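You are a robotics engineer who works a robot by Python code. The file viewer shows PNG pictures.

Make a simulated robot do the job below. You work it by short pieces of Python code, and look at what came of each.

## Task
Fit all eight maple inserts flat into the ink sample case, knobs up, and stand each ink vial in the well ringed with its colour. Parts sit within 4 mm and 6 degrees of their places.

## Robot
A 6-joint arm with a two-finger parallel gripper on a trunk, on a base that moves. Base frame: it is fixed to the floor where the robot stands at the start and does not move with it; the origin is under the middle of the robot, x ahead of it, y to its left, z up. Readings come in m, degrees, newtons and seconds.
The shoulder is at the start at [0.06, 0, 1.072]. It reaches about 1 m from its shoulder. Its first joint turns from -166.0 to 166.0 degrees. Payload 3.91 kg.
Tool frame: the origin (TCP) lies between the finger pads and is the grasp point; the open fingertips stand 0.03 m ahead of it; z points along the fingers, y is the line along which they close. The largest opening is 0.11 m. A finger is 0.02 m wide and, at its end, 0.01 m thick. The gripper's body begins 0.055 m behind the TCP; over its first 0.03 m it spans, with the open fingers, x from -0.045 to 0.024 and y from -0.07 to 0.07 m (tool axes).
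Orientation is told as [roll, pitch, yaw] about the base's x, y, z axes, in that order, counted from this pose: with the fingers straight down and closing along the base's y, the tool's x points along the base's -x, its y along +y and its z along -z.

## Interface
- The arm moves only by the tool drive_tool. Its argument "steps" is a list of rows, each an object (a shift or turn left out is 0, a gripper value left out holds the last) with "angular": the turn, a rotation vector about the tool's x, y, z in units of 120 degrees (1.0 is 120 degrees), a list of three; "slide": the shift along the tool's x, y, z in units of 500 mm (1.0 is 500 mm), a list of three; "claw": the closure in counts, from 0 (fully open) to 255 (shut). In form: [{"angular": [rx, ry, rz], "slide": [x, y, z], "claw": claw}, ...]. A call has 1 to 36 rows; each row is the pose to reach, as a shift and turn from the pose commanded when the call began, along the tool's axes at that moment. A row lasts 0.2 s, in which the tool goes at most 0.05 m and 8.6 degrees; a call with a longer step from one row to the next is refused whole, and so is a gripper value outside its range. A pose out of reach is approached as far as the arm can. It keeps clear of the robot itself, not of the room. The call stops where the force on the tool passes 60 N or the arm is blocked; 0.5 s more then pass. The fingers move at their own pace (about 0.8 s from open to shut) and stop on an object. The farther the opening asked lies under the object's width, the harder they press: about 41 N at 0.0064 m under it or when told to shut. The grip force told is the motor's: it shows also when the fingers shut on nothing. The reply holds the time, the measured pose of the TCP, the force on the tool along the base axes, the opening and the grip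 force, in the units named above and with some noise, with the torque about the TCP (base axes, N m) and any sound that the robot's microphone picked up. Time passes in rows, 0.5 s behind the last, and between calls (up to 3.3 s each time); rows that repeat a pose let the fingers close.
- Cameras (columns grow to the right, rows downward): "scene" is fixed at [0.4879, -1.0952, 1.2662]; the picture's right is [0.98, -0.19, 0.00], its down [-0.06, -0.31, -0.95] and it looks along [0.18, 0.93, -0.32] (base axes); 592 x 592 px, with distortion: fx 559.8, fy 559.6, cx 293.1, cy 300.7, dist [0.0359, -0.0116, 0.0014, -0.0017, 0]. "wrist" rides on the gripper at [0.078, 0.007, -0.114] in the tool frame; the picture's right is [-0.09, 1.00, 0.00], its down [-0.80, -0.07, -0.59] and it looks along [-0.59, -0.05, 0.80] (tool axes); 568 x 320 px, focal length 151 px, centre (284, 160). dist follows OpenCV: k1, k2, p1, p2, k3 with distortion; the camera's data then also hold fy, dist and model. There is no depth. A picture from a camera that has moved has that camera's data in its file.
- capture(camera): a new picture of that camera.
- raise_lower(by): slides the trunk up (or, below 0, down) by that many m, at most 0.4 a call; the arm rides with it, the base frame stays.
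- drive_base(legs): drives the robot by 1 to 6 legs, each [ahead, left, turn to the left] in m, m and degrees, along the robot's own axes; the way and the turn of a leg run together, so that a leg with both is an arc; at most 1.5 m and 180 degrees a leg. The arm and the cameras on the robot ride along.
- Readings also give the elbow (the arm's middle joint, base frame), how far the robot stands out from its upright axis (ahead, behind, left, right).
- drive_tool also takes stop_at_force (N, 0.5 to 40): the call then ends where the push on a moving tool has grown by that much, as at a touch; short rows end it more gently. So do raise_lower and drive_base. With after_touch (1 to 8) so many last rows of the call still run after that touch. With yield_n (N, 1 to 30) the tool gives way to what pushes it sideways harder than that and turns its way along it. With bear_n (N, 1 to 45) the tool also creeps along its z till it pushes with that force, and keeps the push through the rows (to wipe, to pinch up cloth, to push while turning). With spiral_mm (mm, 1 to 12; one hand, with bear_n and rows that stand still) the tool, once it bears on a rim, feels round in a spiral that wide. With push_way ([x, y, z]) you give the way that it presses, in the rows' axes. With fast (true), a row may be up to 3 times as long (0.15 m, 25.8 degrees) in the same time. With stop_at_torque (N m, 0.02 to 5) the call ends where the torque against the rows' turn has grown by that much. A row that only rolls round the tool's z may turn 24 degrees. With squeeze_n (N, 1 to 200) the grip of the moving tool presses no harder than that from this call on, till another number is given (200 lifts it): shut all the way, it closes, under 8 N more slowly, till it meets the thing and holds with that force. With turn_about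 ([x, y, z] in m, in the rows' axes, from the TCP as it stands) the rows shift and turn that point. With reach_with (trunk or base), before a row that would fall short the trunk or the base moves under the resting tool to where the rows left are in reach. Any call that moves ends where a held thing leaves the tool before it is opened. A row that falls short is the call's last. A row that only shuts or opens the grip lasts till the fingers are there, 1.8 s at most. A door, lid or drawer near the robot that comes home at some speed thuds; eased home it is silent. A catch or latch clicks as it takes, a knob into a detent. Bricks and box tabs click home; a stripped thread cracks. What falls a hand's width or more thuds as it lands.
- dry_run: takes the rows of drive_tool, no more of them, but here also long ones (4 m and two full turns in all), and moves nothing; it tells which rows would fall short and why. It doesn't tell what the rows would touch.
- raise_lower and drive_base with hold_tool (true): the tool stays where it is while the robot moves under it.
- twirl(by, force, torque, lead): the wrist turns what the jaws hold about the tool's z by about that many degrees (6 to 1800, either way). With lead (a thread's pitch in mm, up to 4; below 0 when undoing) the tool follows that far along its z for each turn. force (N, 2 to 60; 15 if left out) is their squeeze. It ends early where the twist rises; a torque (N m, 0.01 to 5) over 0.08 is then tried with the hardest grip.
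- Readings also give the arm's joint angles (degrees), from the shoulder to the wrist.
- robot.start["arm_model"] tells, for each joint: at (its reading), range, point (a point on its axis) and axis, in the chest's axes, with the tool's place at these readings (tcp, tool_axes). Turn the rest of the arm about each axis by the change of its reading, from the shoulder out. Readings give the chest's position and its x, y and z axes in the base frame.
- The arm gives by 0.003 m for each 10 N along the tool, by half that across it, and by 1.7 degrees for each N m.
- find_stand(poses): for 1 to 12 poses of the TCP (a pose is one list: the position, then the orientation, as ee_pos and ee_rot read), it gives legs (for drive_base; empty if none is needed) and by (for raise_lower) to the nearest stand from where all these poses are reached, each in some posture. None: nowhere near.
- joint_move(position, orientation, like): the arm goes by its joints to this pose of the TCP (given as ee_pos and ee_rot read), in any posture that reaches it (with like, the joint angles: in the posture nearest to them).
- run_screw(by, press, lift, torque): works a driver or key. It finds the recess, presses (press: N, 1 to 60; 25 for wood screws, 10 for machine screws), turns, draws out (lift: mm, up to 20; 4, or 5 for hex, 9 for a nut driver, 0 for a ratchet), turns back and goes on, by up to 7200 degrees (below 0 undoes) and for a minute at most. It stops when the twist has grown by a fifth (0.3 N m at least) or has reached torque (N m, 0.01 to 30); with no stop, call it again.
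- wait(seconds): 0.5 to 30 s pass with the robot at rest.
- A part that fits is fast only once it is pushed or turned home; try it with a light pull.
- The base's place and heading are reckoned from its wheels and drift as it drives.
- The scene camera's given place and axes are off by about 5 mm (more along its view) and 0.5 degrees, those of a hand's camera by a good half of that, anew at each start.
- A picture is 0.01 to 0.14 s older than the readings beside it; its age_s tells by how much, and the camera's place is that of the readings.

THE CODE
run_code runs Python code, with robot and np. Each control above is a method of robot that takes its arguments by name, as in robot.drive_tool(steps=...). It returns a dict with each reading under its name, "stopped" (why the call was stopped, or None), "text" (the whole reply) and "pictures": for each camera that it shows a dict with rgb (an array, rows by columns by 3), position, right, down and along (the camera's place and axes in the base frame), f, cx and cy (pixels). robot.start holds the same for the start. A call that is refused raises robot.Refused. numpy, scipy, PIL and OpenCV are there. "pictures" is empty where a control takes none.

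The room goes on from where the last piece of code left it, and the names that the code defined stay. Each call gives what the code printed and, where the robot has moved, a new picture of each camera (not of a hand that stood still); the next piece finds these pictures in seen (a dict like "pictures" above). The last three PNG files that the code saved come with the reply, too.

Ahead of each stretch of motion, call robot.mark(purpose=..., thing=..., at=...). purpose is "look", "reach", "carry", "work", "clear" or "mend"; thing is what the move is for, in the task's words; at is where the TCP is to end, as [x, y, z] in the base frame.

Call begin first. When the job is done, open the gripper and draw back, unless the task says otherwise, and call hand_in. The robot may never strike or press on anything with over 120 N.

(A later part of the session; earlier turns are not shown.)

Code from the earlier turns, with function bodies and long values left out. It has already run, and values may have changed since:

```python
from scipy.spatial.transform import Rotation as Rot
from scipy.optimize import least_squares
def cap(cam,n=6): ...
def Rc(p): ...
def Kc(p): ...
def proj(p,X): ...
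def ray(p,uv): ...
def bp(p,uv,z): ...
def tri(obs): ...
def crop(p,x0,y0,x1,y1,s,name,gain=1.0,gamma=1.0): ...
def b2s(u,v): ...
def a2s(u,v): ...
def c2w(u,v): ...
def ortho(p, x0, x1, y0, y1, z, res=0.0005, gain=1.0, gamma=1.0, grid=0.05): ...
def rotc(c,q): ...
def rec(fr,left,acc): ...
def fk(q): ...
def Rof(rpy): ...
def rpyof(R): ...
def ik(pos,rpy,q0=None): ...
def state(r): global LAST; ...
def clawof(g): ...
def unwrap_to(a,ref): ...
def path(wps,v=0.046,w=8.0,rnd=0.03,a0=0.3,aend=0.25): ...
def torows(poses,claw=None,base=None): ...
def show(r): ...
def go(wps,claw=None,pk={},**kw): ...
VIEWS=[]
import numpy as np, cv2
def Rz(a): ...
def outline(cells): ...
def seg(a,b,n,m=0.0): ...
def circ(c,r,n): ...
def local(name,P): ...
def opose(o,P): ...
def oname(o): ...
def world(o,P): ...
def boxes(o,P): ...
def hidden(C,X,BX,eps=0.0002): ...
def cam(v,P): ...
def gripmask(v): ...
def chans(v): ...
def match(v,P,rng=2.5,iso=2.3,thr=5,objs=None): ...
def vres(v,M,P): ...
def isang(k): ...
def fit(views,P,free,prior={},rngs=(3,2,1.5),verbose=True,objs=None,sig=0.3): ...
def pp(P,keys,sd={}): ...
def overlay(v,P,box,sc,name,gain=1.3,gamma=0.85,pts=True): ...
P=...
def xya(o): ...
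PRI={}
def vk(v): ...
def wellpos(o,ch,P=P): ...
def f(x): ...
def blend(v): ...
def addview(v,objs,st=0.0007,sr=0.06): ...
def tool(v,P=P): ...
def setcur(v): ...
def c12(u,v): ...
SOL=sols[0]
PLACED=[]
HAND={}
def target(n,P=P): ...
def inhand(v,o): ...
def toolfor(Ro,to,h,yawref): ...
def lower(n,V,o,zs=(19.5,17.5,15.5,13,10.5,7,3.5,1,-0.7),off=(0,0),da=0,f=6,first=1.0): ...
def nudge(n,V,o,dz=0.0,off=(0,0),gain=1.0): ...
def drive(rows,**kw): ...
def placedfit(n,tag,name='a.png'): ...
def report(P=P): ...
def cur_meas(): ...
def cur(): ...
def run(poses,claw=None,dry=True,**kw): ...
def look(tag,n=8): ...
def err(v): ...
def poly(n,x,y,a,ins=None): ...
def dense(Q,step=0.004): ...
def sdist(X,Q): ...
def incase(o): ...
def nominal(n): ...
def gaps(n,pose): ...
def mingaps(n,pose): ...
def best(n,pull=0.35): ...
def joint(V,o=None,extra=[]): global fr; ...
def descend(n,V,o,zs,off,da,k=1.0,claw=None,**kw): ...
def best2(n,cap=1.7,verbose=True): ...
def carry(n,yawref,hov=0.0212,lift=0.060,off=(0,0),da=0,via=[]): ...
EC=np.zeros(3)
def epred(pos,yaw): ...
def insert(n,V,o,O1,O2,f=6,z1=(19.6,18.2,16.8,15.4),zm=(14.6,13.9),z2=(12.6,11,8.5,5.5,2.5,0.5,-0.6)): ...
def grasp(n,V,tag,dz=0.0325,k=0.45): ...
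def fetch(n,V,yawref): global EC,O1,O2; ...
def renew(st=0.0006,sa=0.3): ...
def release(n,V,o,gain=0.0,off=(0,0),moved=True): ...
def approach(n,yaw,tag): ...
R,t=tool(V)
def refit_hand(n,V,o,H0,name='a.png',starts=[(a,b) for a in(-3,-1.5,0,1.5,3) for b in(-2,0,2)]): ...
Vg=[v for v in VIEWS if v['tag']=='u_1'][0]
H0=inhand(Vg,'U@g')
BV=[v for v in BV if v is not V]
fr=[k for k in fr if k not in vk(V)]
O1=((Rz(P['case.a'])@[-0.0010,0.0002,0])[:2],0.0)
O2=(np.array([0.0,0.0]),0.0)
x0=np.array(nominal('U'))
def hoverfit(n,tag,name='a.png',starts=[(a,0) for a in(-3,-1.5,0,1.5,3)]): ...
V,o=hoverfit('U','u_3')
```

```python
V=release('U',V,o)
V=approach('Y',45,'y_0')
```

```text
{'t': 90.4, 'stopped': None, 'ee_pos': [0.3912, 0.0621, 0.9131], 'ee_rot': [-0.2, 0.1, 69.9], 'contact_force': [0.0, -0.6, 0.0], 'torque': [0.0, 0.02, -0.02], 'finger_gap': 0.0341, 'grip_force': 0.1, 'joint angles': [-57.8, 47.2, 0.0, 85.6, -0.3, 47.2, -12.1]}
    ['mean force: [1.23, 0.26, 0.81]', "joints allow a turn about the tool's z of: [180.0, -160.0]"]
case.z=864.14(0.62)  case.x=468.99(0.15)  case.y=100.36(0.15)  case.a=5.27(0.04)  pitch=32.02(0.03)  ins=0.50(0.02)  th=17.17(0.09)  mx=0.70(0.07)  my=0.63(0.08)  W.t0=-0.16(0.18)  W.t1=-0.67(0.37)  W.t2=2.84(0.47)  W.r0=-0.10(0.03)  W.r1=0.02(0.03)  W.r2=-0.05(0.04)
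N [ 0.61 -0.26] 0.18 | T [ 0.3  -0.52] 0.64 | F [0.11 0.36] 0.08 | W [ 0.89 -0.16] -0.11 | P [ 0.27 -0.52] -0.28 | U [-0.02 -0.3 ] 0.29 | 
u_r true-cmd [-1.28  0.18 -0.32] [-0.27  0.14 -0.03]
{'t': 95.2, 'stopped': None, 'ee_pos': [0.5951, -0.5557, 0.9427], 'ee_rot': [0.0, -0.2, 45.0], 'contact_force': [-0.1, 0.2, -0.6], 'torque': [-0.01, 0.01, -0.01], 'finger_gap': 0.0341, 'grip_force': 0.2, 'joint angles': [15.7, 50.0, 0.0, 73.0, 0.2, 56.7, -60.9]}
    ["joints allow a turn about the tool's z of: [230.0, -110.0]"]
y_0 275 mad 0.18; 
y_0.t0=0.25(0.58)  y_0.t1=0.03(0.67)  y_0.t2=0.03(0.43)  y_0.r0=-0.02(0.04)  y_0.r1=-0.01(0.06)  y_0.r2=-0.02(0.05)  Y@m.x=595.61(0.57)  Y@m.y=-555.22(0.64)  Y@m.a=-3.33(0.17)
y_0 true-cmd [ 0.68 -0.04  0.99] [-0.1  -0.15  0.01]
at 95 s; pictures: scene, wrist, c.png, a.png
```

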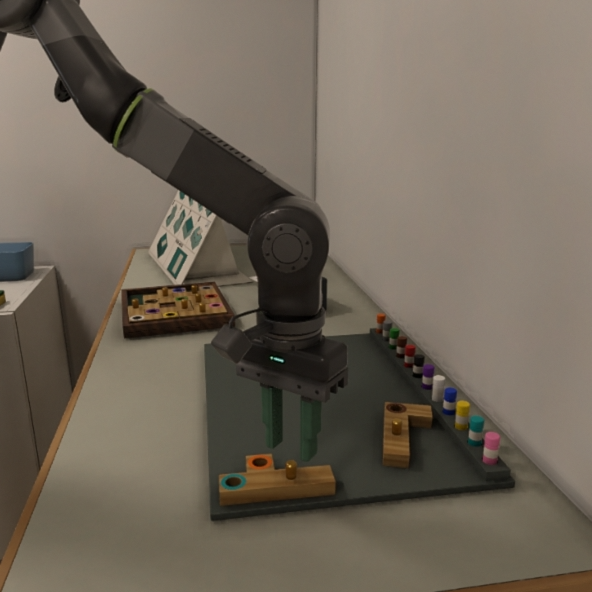

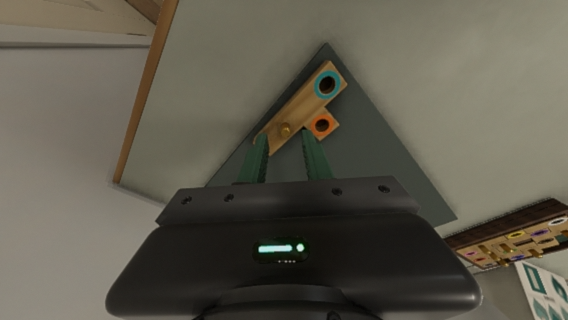

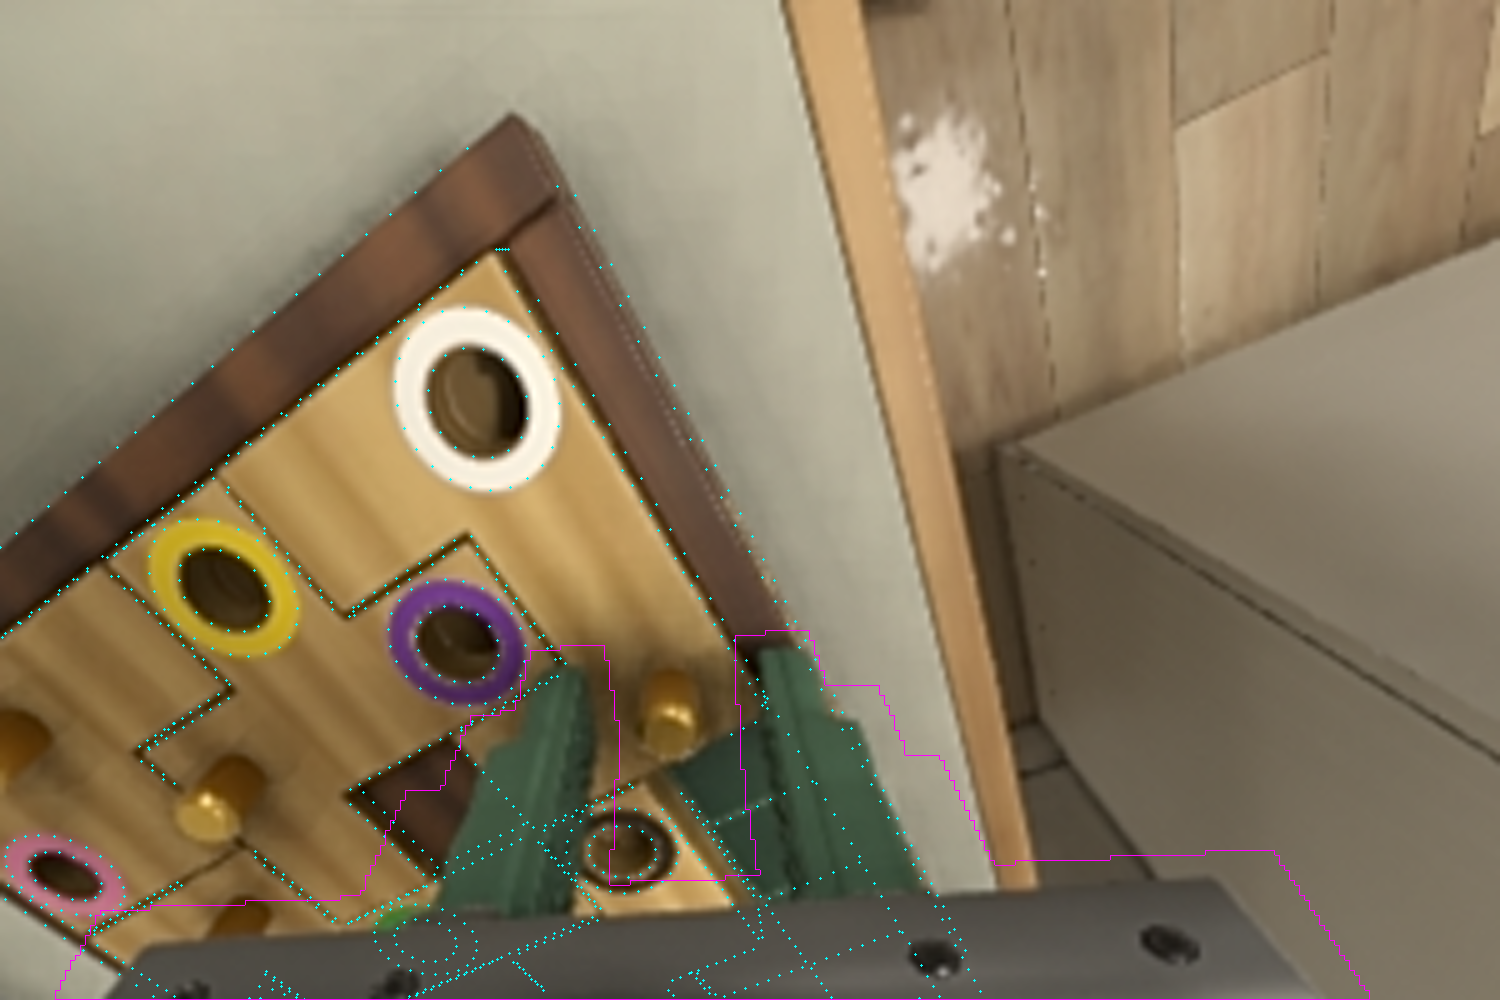

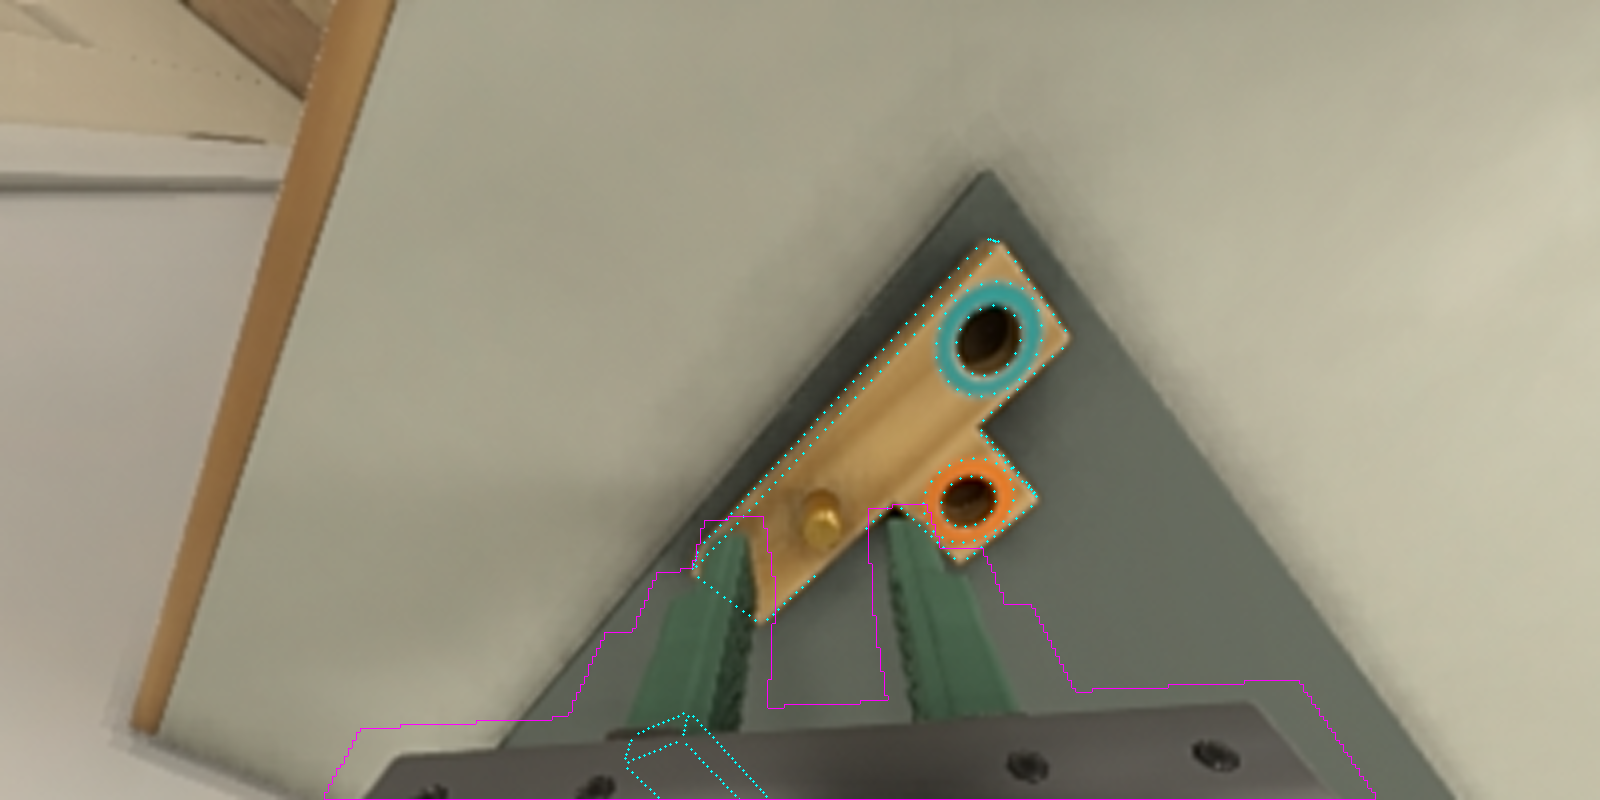

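```python
def fetch(n,V,yawref):
    global EC,O1,O2
    joint(V); O1,O2=best2(n); t=n.lower()+'_'
    V=grasp(n,V,t+'1')
    EC=np.r_[epred(target(n)[1],yawref)[0],0]; print('EC',EC*1000)
    r=carry(n,yawref,off=O1[0],da=O1[1])
    V,o=hoverfit(n,t+'2'); H=inhand(V,o)
    joint(V,o); refit_hand(n,V,o,HAND[n],'c.png',[(a,0) for a in(-2,0,2)]); err(V); print(mingaps(n,incase(o))); HAND[n]=inhand(V,o)
    O1,O2=best2(n)
    return V,o
V,o=fetch('Y',V,-37)
```

```text
case.z=864.17(0.61)  case.x=468.99(0.15)  case.y=100.34(0.15)  case.a=5.26(0.04)  pitch=32.02(0.03)  ins=0.50(0.02)  th=17.15(0.09)  mx=0.70(0.07)  my=0.64(0.08)  W.t0=-0.16(0.18)  W.t1=-0.67(0.37)  W.t2=2.84(0.47)  W.r0=-0.10(0.03)  W.r1=0.01(0.03)  W.r2=-0.05(0.03)
N [ 0.63 -0.31] 0.21 | T [ 0.33 -0.45] 0.64 | F [0.08 0.35] 0.08 | W [0.85 0.02] -0.13 | P [ 0.27 -0.56] -0.26 | U [-0.04 -0.32] 0.27 | 
Y offset [-0.21  0.91  0.05] {'wall': 0.12, 'W': 1.81, 'U': 2.17}
Y offset [ 0.21 -0.21 -0.  ] {'wall': 1.26, 'W': 0.67, 'U': 1.03}
y_0 true-cmd [ 0.42 -0.37  1.05] [-0.09 -0.15  0.01]
{'t': 97.0, 'stopped': None, 'ee_pos': [0.5961, -0.555, 0.9094], 'ee_rot': [0.0, -0.2, 45.0], 'contact_force': [0.4, -0.6, -0.1], 'torque': [0.02, -0.02, 0.02], 'finger_gap': 0.0111, 'grip_force': 40.9, 'joint angles': [15.5, 52.9, 0.0, 73.6, 0.2, 53.3, -60.8]}
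    ["joints allow a turn about the tool's z of: [230.0, -110.0]"]
y_1 286 mad 0.12; 
y_1.t0=0.05(0.51)  y_1.t1=-0.16(0.57)  y_1.t2=0.54(0.37)  y_1.r0=-0.00(0.03)  y_1.r1=0.00(0.06)  y_1.r2=-0.01(0.05)  Y@g.x=595.45(0.48)  Y@g.y=-555.27(0.55)  Y@g.a=-3.32(0.18)  Y@g.z=877.09(0.19)
y_1 true-cmd [1.04 0.84 0.78] [ 0.   -0.15 -0.01]
in hand [ 1.11 -0.   32.86]
EC [ 0.27711447 -0.18747407  0.        ]
24 [0.3866015  0.12534548 0.91418725] [  0.           0.         -36.37161964]
{'t': 102.7, 'stopped': None, 'ee_pos': [0.3878, 0.1251, 0.9358], 'ee_rot': [0.2, 0.0, -36.2], 'contact_force': [-0.2, -0.2, -1.0], 'torque': [0.0, -0.01, 0.01], 'finger_gap': 0.0111, 'grip_force': 40.9, 'joint angles': [-61.5, 49.4, 0.0, 75.8, 0.0, 54.6, 97.5]}
    ["joints allow a turn about the tool's z of: [70.0, -270.0]"]
y_2 198 mad 0.22; 
y_2.t0=-0.08(0.19)  y_2.t1=0.29(0.22)  y_2.t2=-0.42(0.30)  y_2.r0=0.01(0.06)  y_2.r1=-0.00(0.05)  y_2.r2=0.02(0.04)
-60.9 yaw,pitch,dx,dy,dz,roll [ 0.01  0.34 -0.19 -0.05  0.01  0.15] [0.31 0.77 0.27 0.13 0.27 0.32]
-60.8 yaw,pitch,dx,dy,dz,roll [ 0.02  0.34 -0.18 -0.05  0.01  0.15] [0.31 0.77 0.27 0.13 0.27 0.32]
-60.7 yaw,pitch,dx,dy,dz,roll [-0.01  0.38 -0.2  -0.05  0.01  0.15] [0.31 0.77 0.27 0.13 0.27 0.32]
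-18.9 yaw,pitch,dx,dy,dz,roll [-2.88 -0.99 -0.05  0.01 -0.07 -0.07] [0.44 1.05 0.36 0.14 0.28 0.35]
off target mm [ 0.27  0.45 21.05] deg 0.27 tilt 0.32 0.39
case.z=864.20(0.60)  case.x=468.98(0.15)  case.y=100.35(0.15)  case.a=5.26(0.04)  pitch=32.02(0.03)  ins=0.50(0.02)  th=17.16(0.09)  mx=0.69(0.07)  my=0.63(0.08)  W.t0=-0.16(0.17)  W.t1=-0.68(0.36)  W.t2=2.83(0.46)  W.r0=-0.10(0.03)  W.r1=0.01(0.03)  W.r2=-0.05(0.03)
N [ 0.65 -0.33] 0.21 | T [ 0.35 -0.46] 0.64 | F [0.1  0.33] 0.08 | W [ 1.04 -0.33] -0.22 | P [ 0.27 -0.57] -0.26 | U [-0.04 -0.35] 0.30 | 
-62.7 yaw,pitch,dx,dy,dz,roll [ 0.01  0.38 -0.17 -0.05  0.01  0.14] [0.3  0.76 0.27 0.12 0.27 0.32]
-62.6 yaw,pitch,dx,dy,dz,roll [ 0.02  0.38 -0.17 -0.05  0.01  0.14] [0.3  0.76 0.27 0.12 0.27 0.32]
-62.1 yaw,pitch,dx,dy,dz,roll [ 0.    0.36 -0.17 -0.05  0.01  0.14] [0.3  0.77 0.27 0.12 0.27 0.32]
-62.1 yaw,pitch,dx,dy,dz,roll [ 0.    0.36 -0.17 -0.05  0.01  0.14] [0.3  0.77 0.27 0.12 0.27 0.32]
off target mm [ 0.23  0.43 21.13] deg 0.27 tilt 0.35 0.41
y_2 true-cmd [ 0.76 -0.65 -0.03] [0.18 0.02 0.23]
{'wall': 0.57, 'W': 1.37, 'U': 1.74}
Y offset [-0.13  0.66  0.03] {'wall': 0.38, 'W': 1.83, 'U': 1.93}
Y offset [ 0.21 -0.21 -0.  ] {'wall': 1.26, 'W': 0.95, 'U': 1.05}
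at 103 s; pictures: scene, wrist, b.png, a.png, c.png
```

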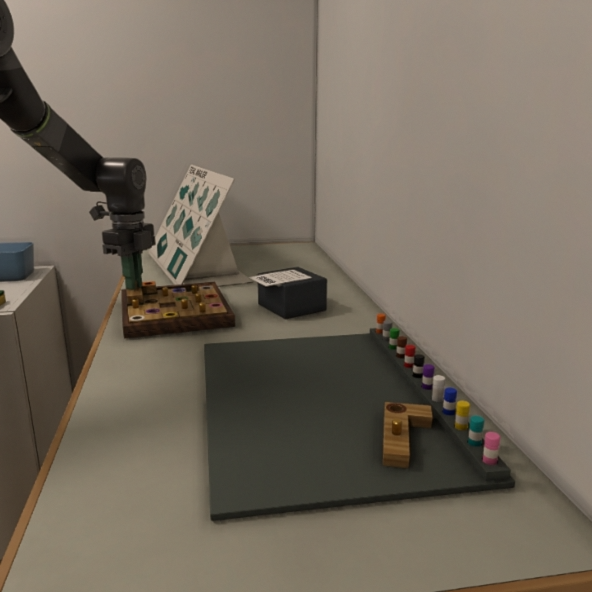

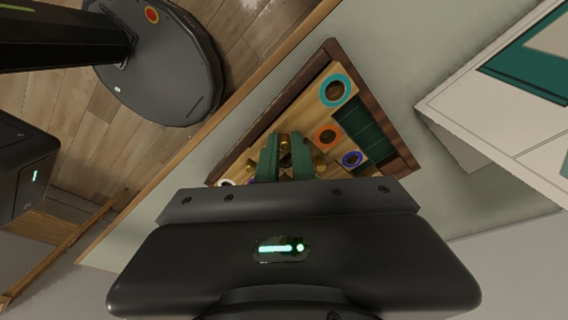

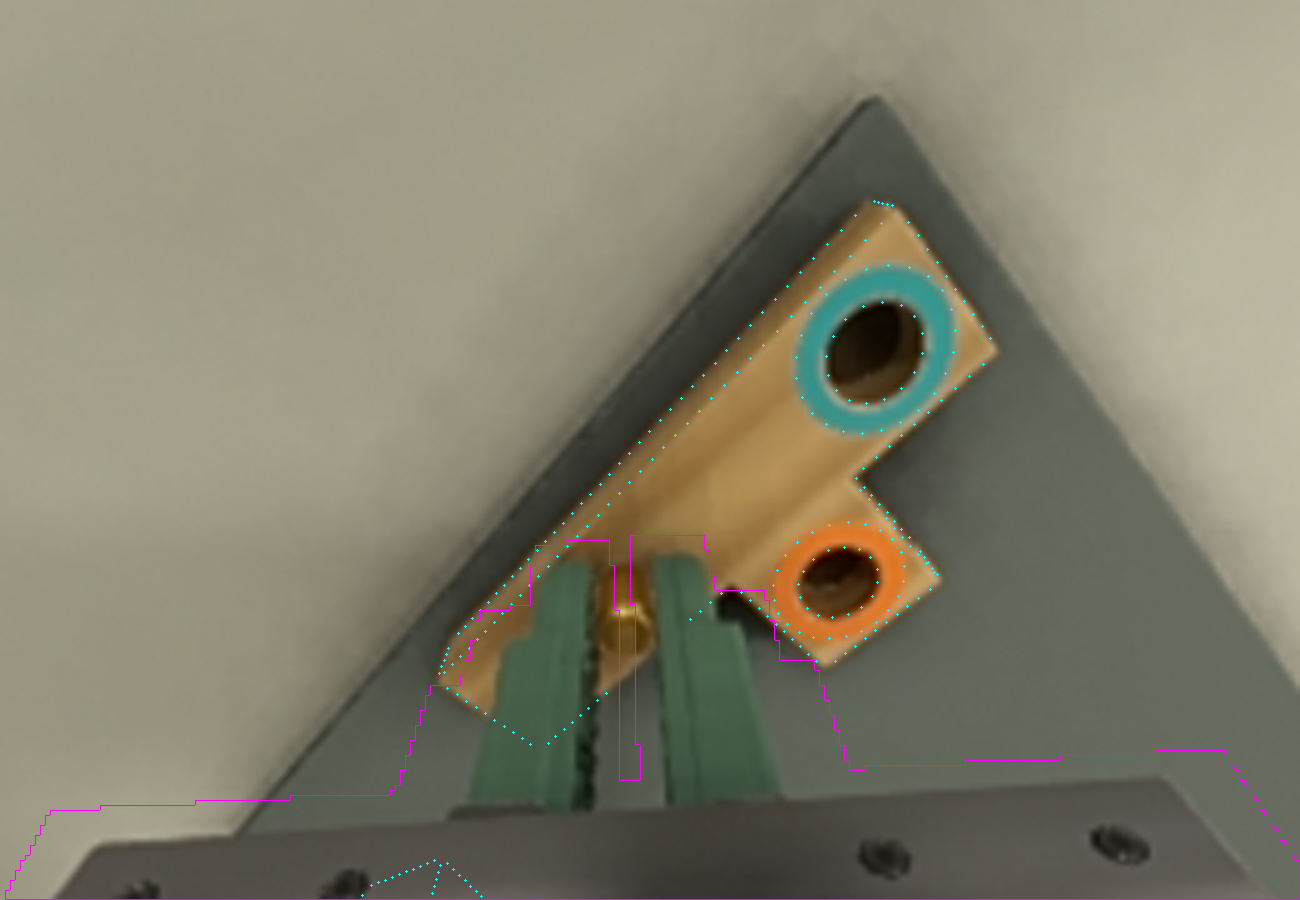

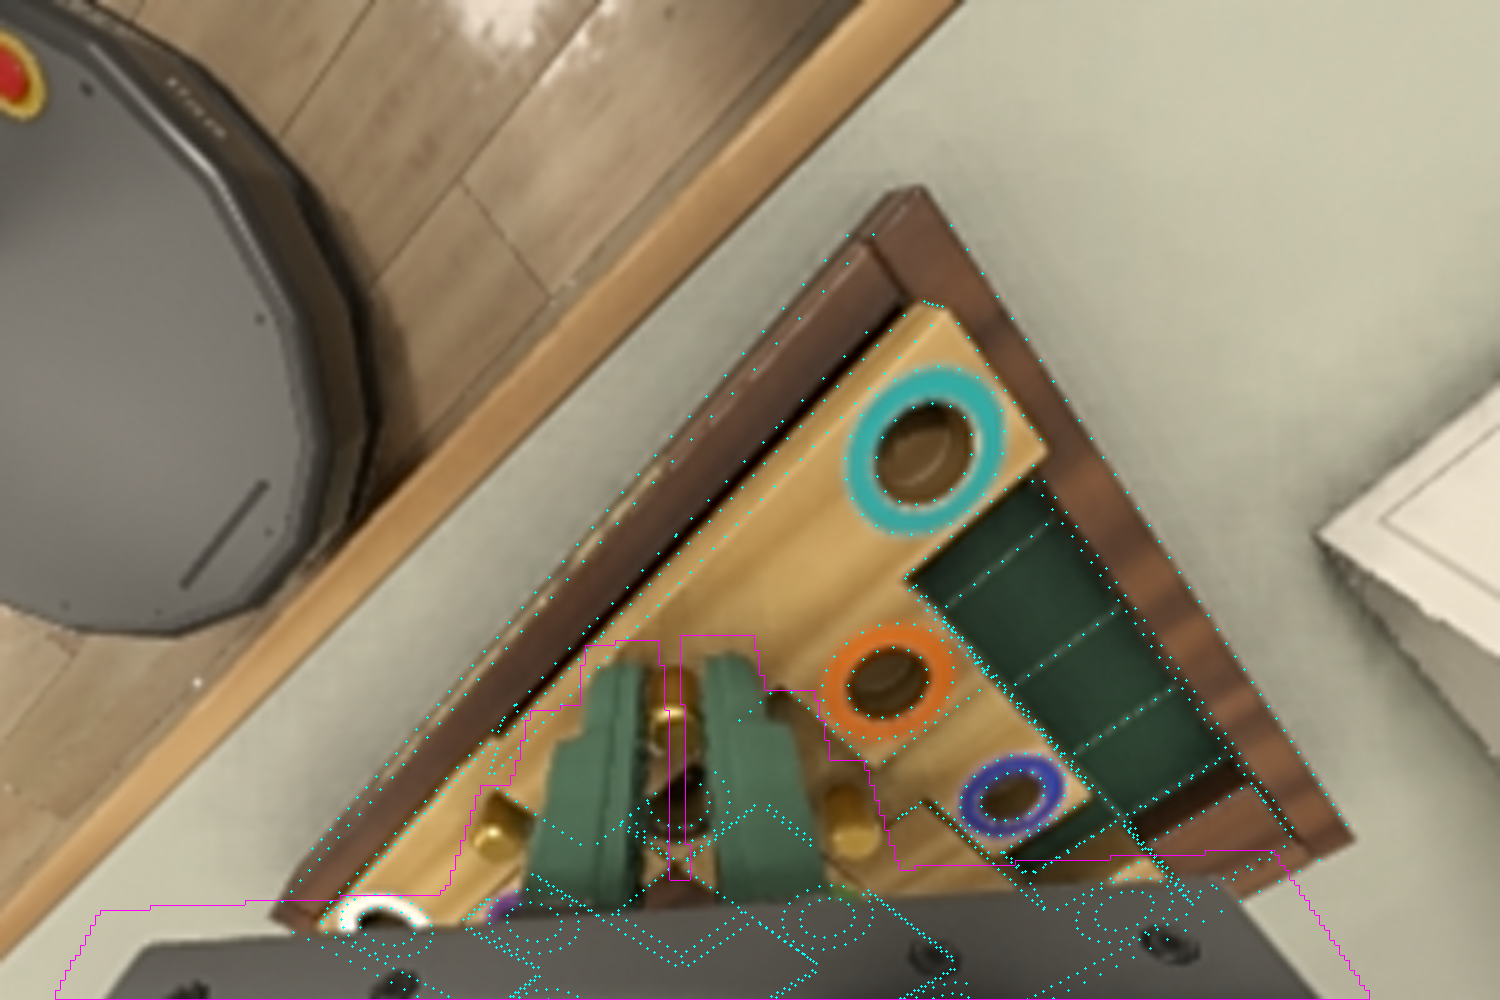

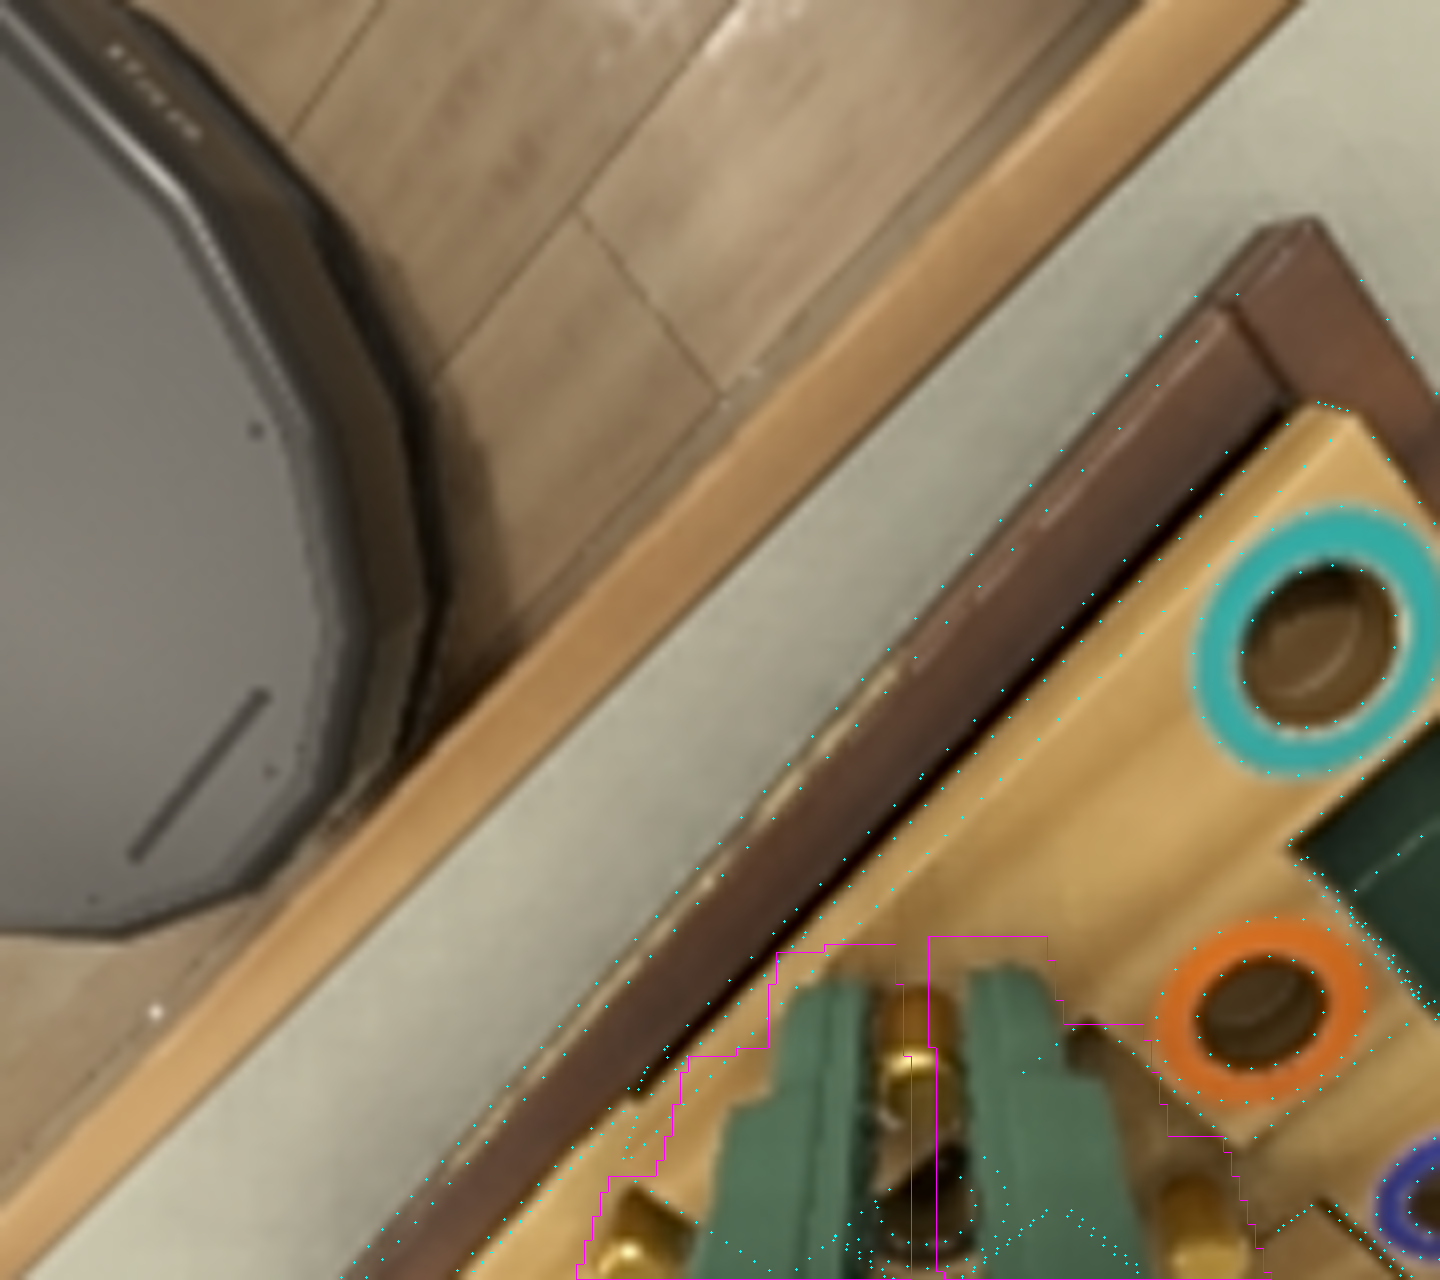

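```python
r=insert('Y',V,o,O1,O2,z1=(19.6,17.6,15.8),zm=(14.8,14.0),z2=(12.8,11,8,4.5,1.5,-0.8))
V,o=hoverfit('Y','y_3'); err(V); print(mingaps('Y',incase(o)))
```

```text
y_2 true-cmd [ 0.76 -0.65 -0.03] [0.18 0.02 0.23]
steady miss [ 0.52 -0.42] 0.15
step [-1.800e-01 -2.000e-02 -2.113e+01] [  0.24  -0.85 -21.13] [ 0.   0.  -0.2]
{'t': 105.2, 'stopped': None, 'ee_pos': [0.3869, 0.1243, 0.9146], 'ee_rot': [0.1, 0.0, -36.6], 'contact_force': [0.2, 0.7, 0.1], 'torque': [0.0, 0.0, -0.03], 'finger_gap': 0.0111, 'grip_force': 41.2, 'joint angles': [-61.5, 51.3, 0.0, 76.3, 0.0, 52.2, 98.0]}
    ["joints allow a turn about the tool's z of: [70.0, -270.0]"]
y_3 206 mad 0.19; 
y_3.t0=-0.31(0.19)  y_3.t1=0.12(0.20)  y_3.t2=-0.04(0.29)  y_3.r0=0.00(0.06)  y_3.r1=0.00(0.06)  y_3.r2=-0.00(0.04)
-54.6 yaw,pitch,dx,dy,dz,roll [ 0.43 -1.28  0.38 -0.05  0.03 -0.07] [0.32 1.04 0.26 0.12 0.28 0.34]
-53.9 yaw,pitch,dx,dy,dz,roll [ 0.44 -1.3   0.38 -0.05  0.04 -0.06] [0.34 1.04 0.27 0.13 0.28 0.34]
-53.7 yaw,pitch,dx,dy,dz,roll [ 0.43 -1.29  0.37 -0.05  0.03 -0.07] [0.35 1.04 0.28 0.13 0.28 0.34]
-53.5 yaw,pitch,dx,dy,dz,roll [ 0.43 -1.29  0.37 -0.05  0.03 -0.07] [0.35 1.04 0.28 0.13 0.28 0.34]
off target mm [ 0.26 -0.08 -0.4 ] deg -0.6 tilt -0.45 -0.56
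y_3 true-cmd [ 0.79 -0.34  0.4 ] [ 0.05  0.04 -0.01]
{'wall': 0.81, 'W': 0.67, 'U': 1.0}
at 105 s; pictures: scene, wrist, a.png
```

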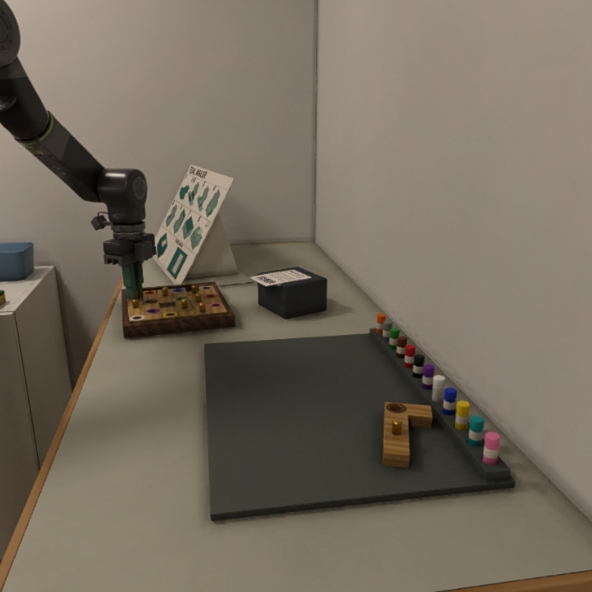

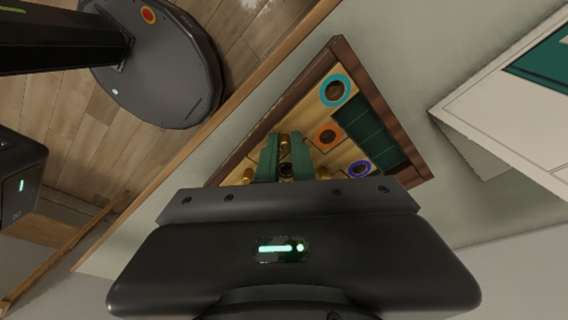

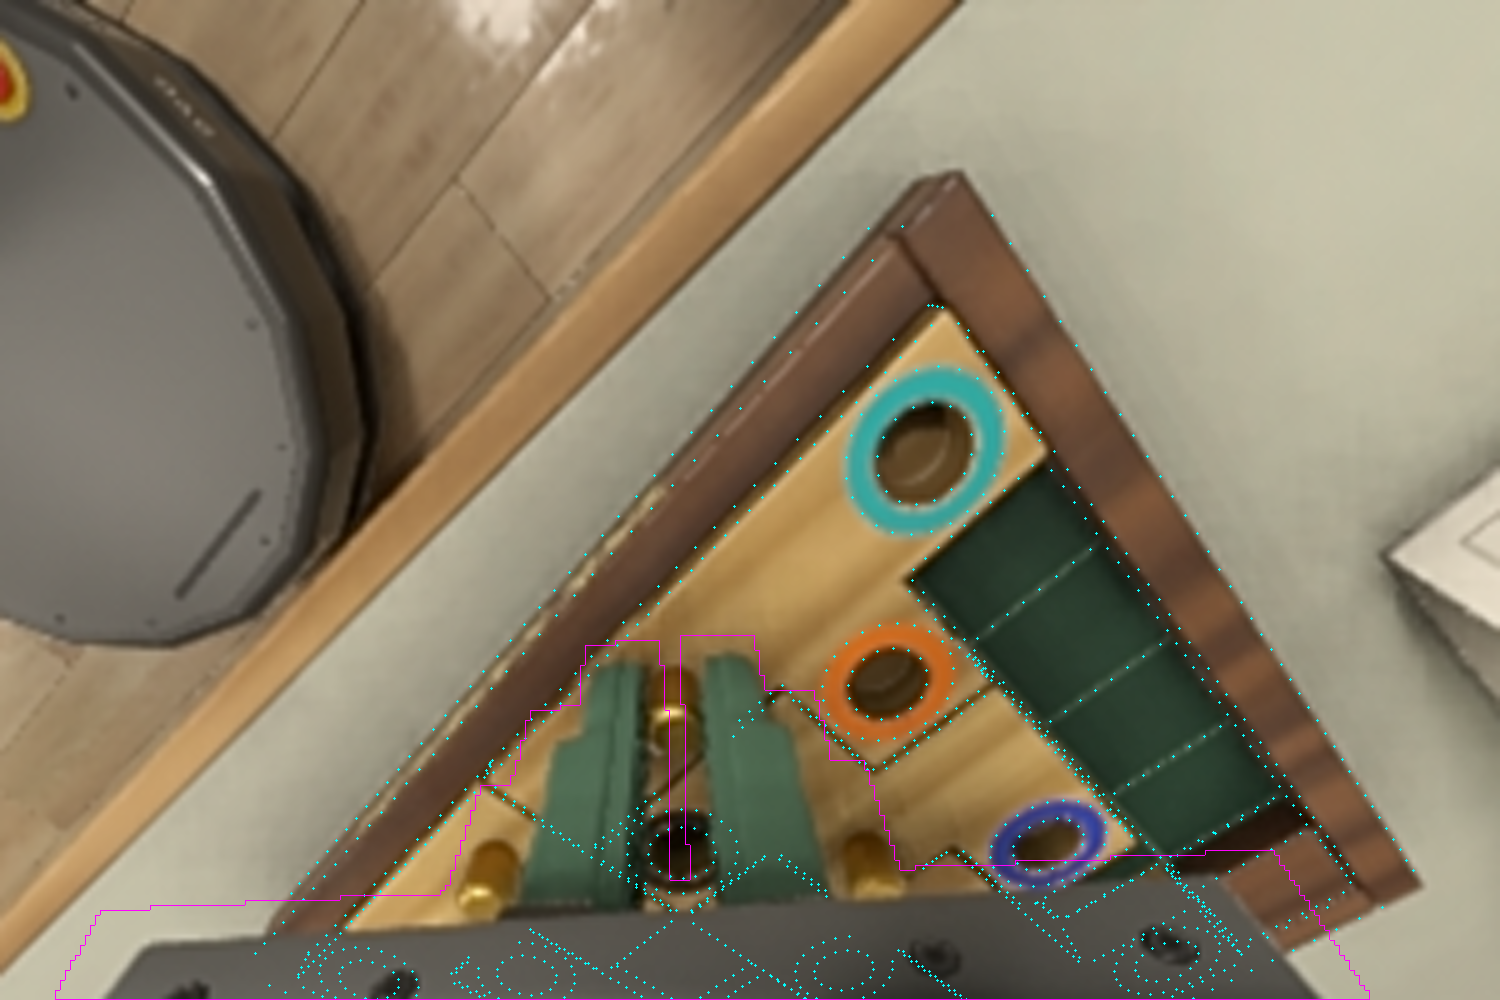

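```python
V=release('Y',V,o)
V=approach('L',148,'l_0')
```

```text
{'t': 106.0, 'stopped': None, 'ee_pos': [0.3869, 0.1245, 0.9152], 'ee_rot': [0.0, -0.1, -36.6], 'contact_force': [0.2, -0.4, 0.6], 'torque': [0.0, -0.01, 0.0], 'finger_gap': 0.0344, 'grip_force': 0.0, 'joint angles': [-61.6, 51.3, 0.0, 76.3, -0.1, 52.3, 98.1]}
    ['mean force: [-0.27, 0.31, -0.59]', "joints allow a turn about the tool's z of: [70.0, -270.0]"]
case.z=864.25(0.60)  case.x=469.01(0.14)  case.y=100.38(0.14)  case.a=5.26(0.04)  pitch=32.01(0.03)  ins=0.50(0.02)  th=17.16(0.09)  mx=0.70(0.07)  my=0.64(0.08)  W.t0=-0.15(0.17)  W.t1=-0.66(0.36)  W.t2=2.85(0.46)  W.r0=-0.09(0.03)  W.r1=0.01(0.03)  W.r2=-0.04(0.03)
N [ 0.62 -0.35] 0.21 | T [ 0.31 -0.48] 0.65 | F [0.07 0.3 ] 0.09 | W [ 1.14 -0.69] -0.28 | P [ 0.25 -0.6 ] -0.25 | U [-0.08 -0.39] 0.31 | Y [-0.42 -0.08] -0.52 | 
y_r true-cmd [ 0.19 -0.07  0.87] [-0.03  0.02 -0.04]
{'t': 112.8, 'stopped': None, 'ee_pos': [0.7443, -0.4928, 0.9414], 'ee_rot': [-0.4, -0.1, 147.8], 'contact_force': [-0.4, -0.2, 0.2], 'torque': [0.04, 0.01, -0.01], 'finger_gap': 0.0344, 'grip_force': 0.0, 'joint angles': [7.4, 64.4, 0.0, 42.7, 0.3, 72.7, -155.5]}
    ["joints allow a turn about the tool's z of: [320.0, -10.0]"]
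l_0 165 mad 0.12; 
l_0.t0=-0.00(0.69)  l_0.t1=0.00(0.69)  l_0.t2=0.22(0.32)  l_0.r0=-0.00(0.06)  l_0.r1=0.00(0.06)  l_0.r2=0.00(0.06)  L@m.x=744.08(0.73)  L@m.y=-494.63(0.74)  L@m.a=-21.43(0.14)
l_0 true-cmd [-0.09  0.25  0.69] [-0.33  0.04 -0.16]
at 113 s; pictures: scene, wrist, c.png, a.png
```

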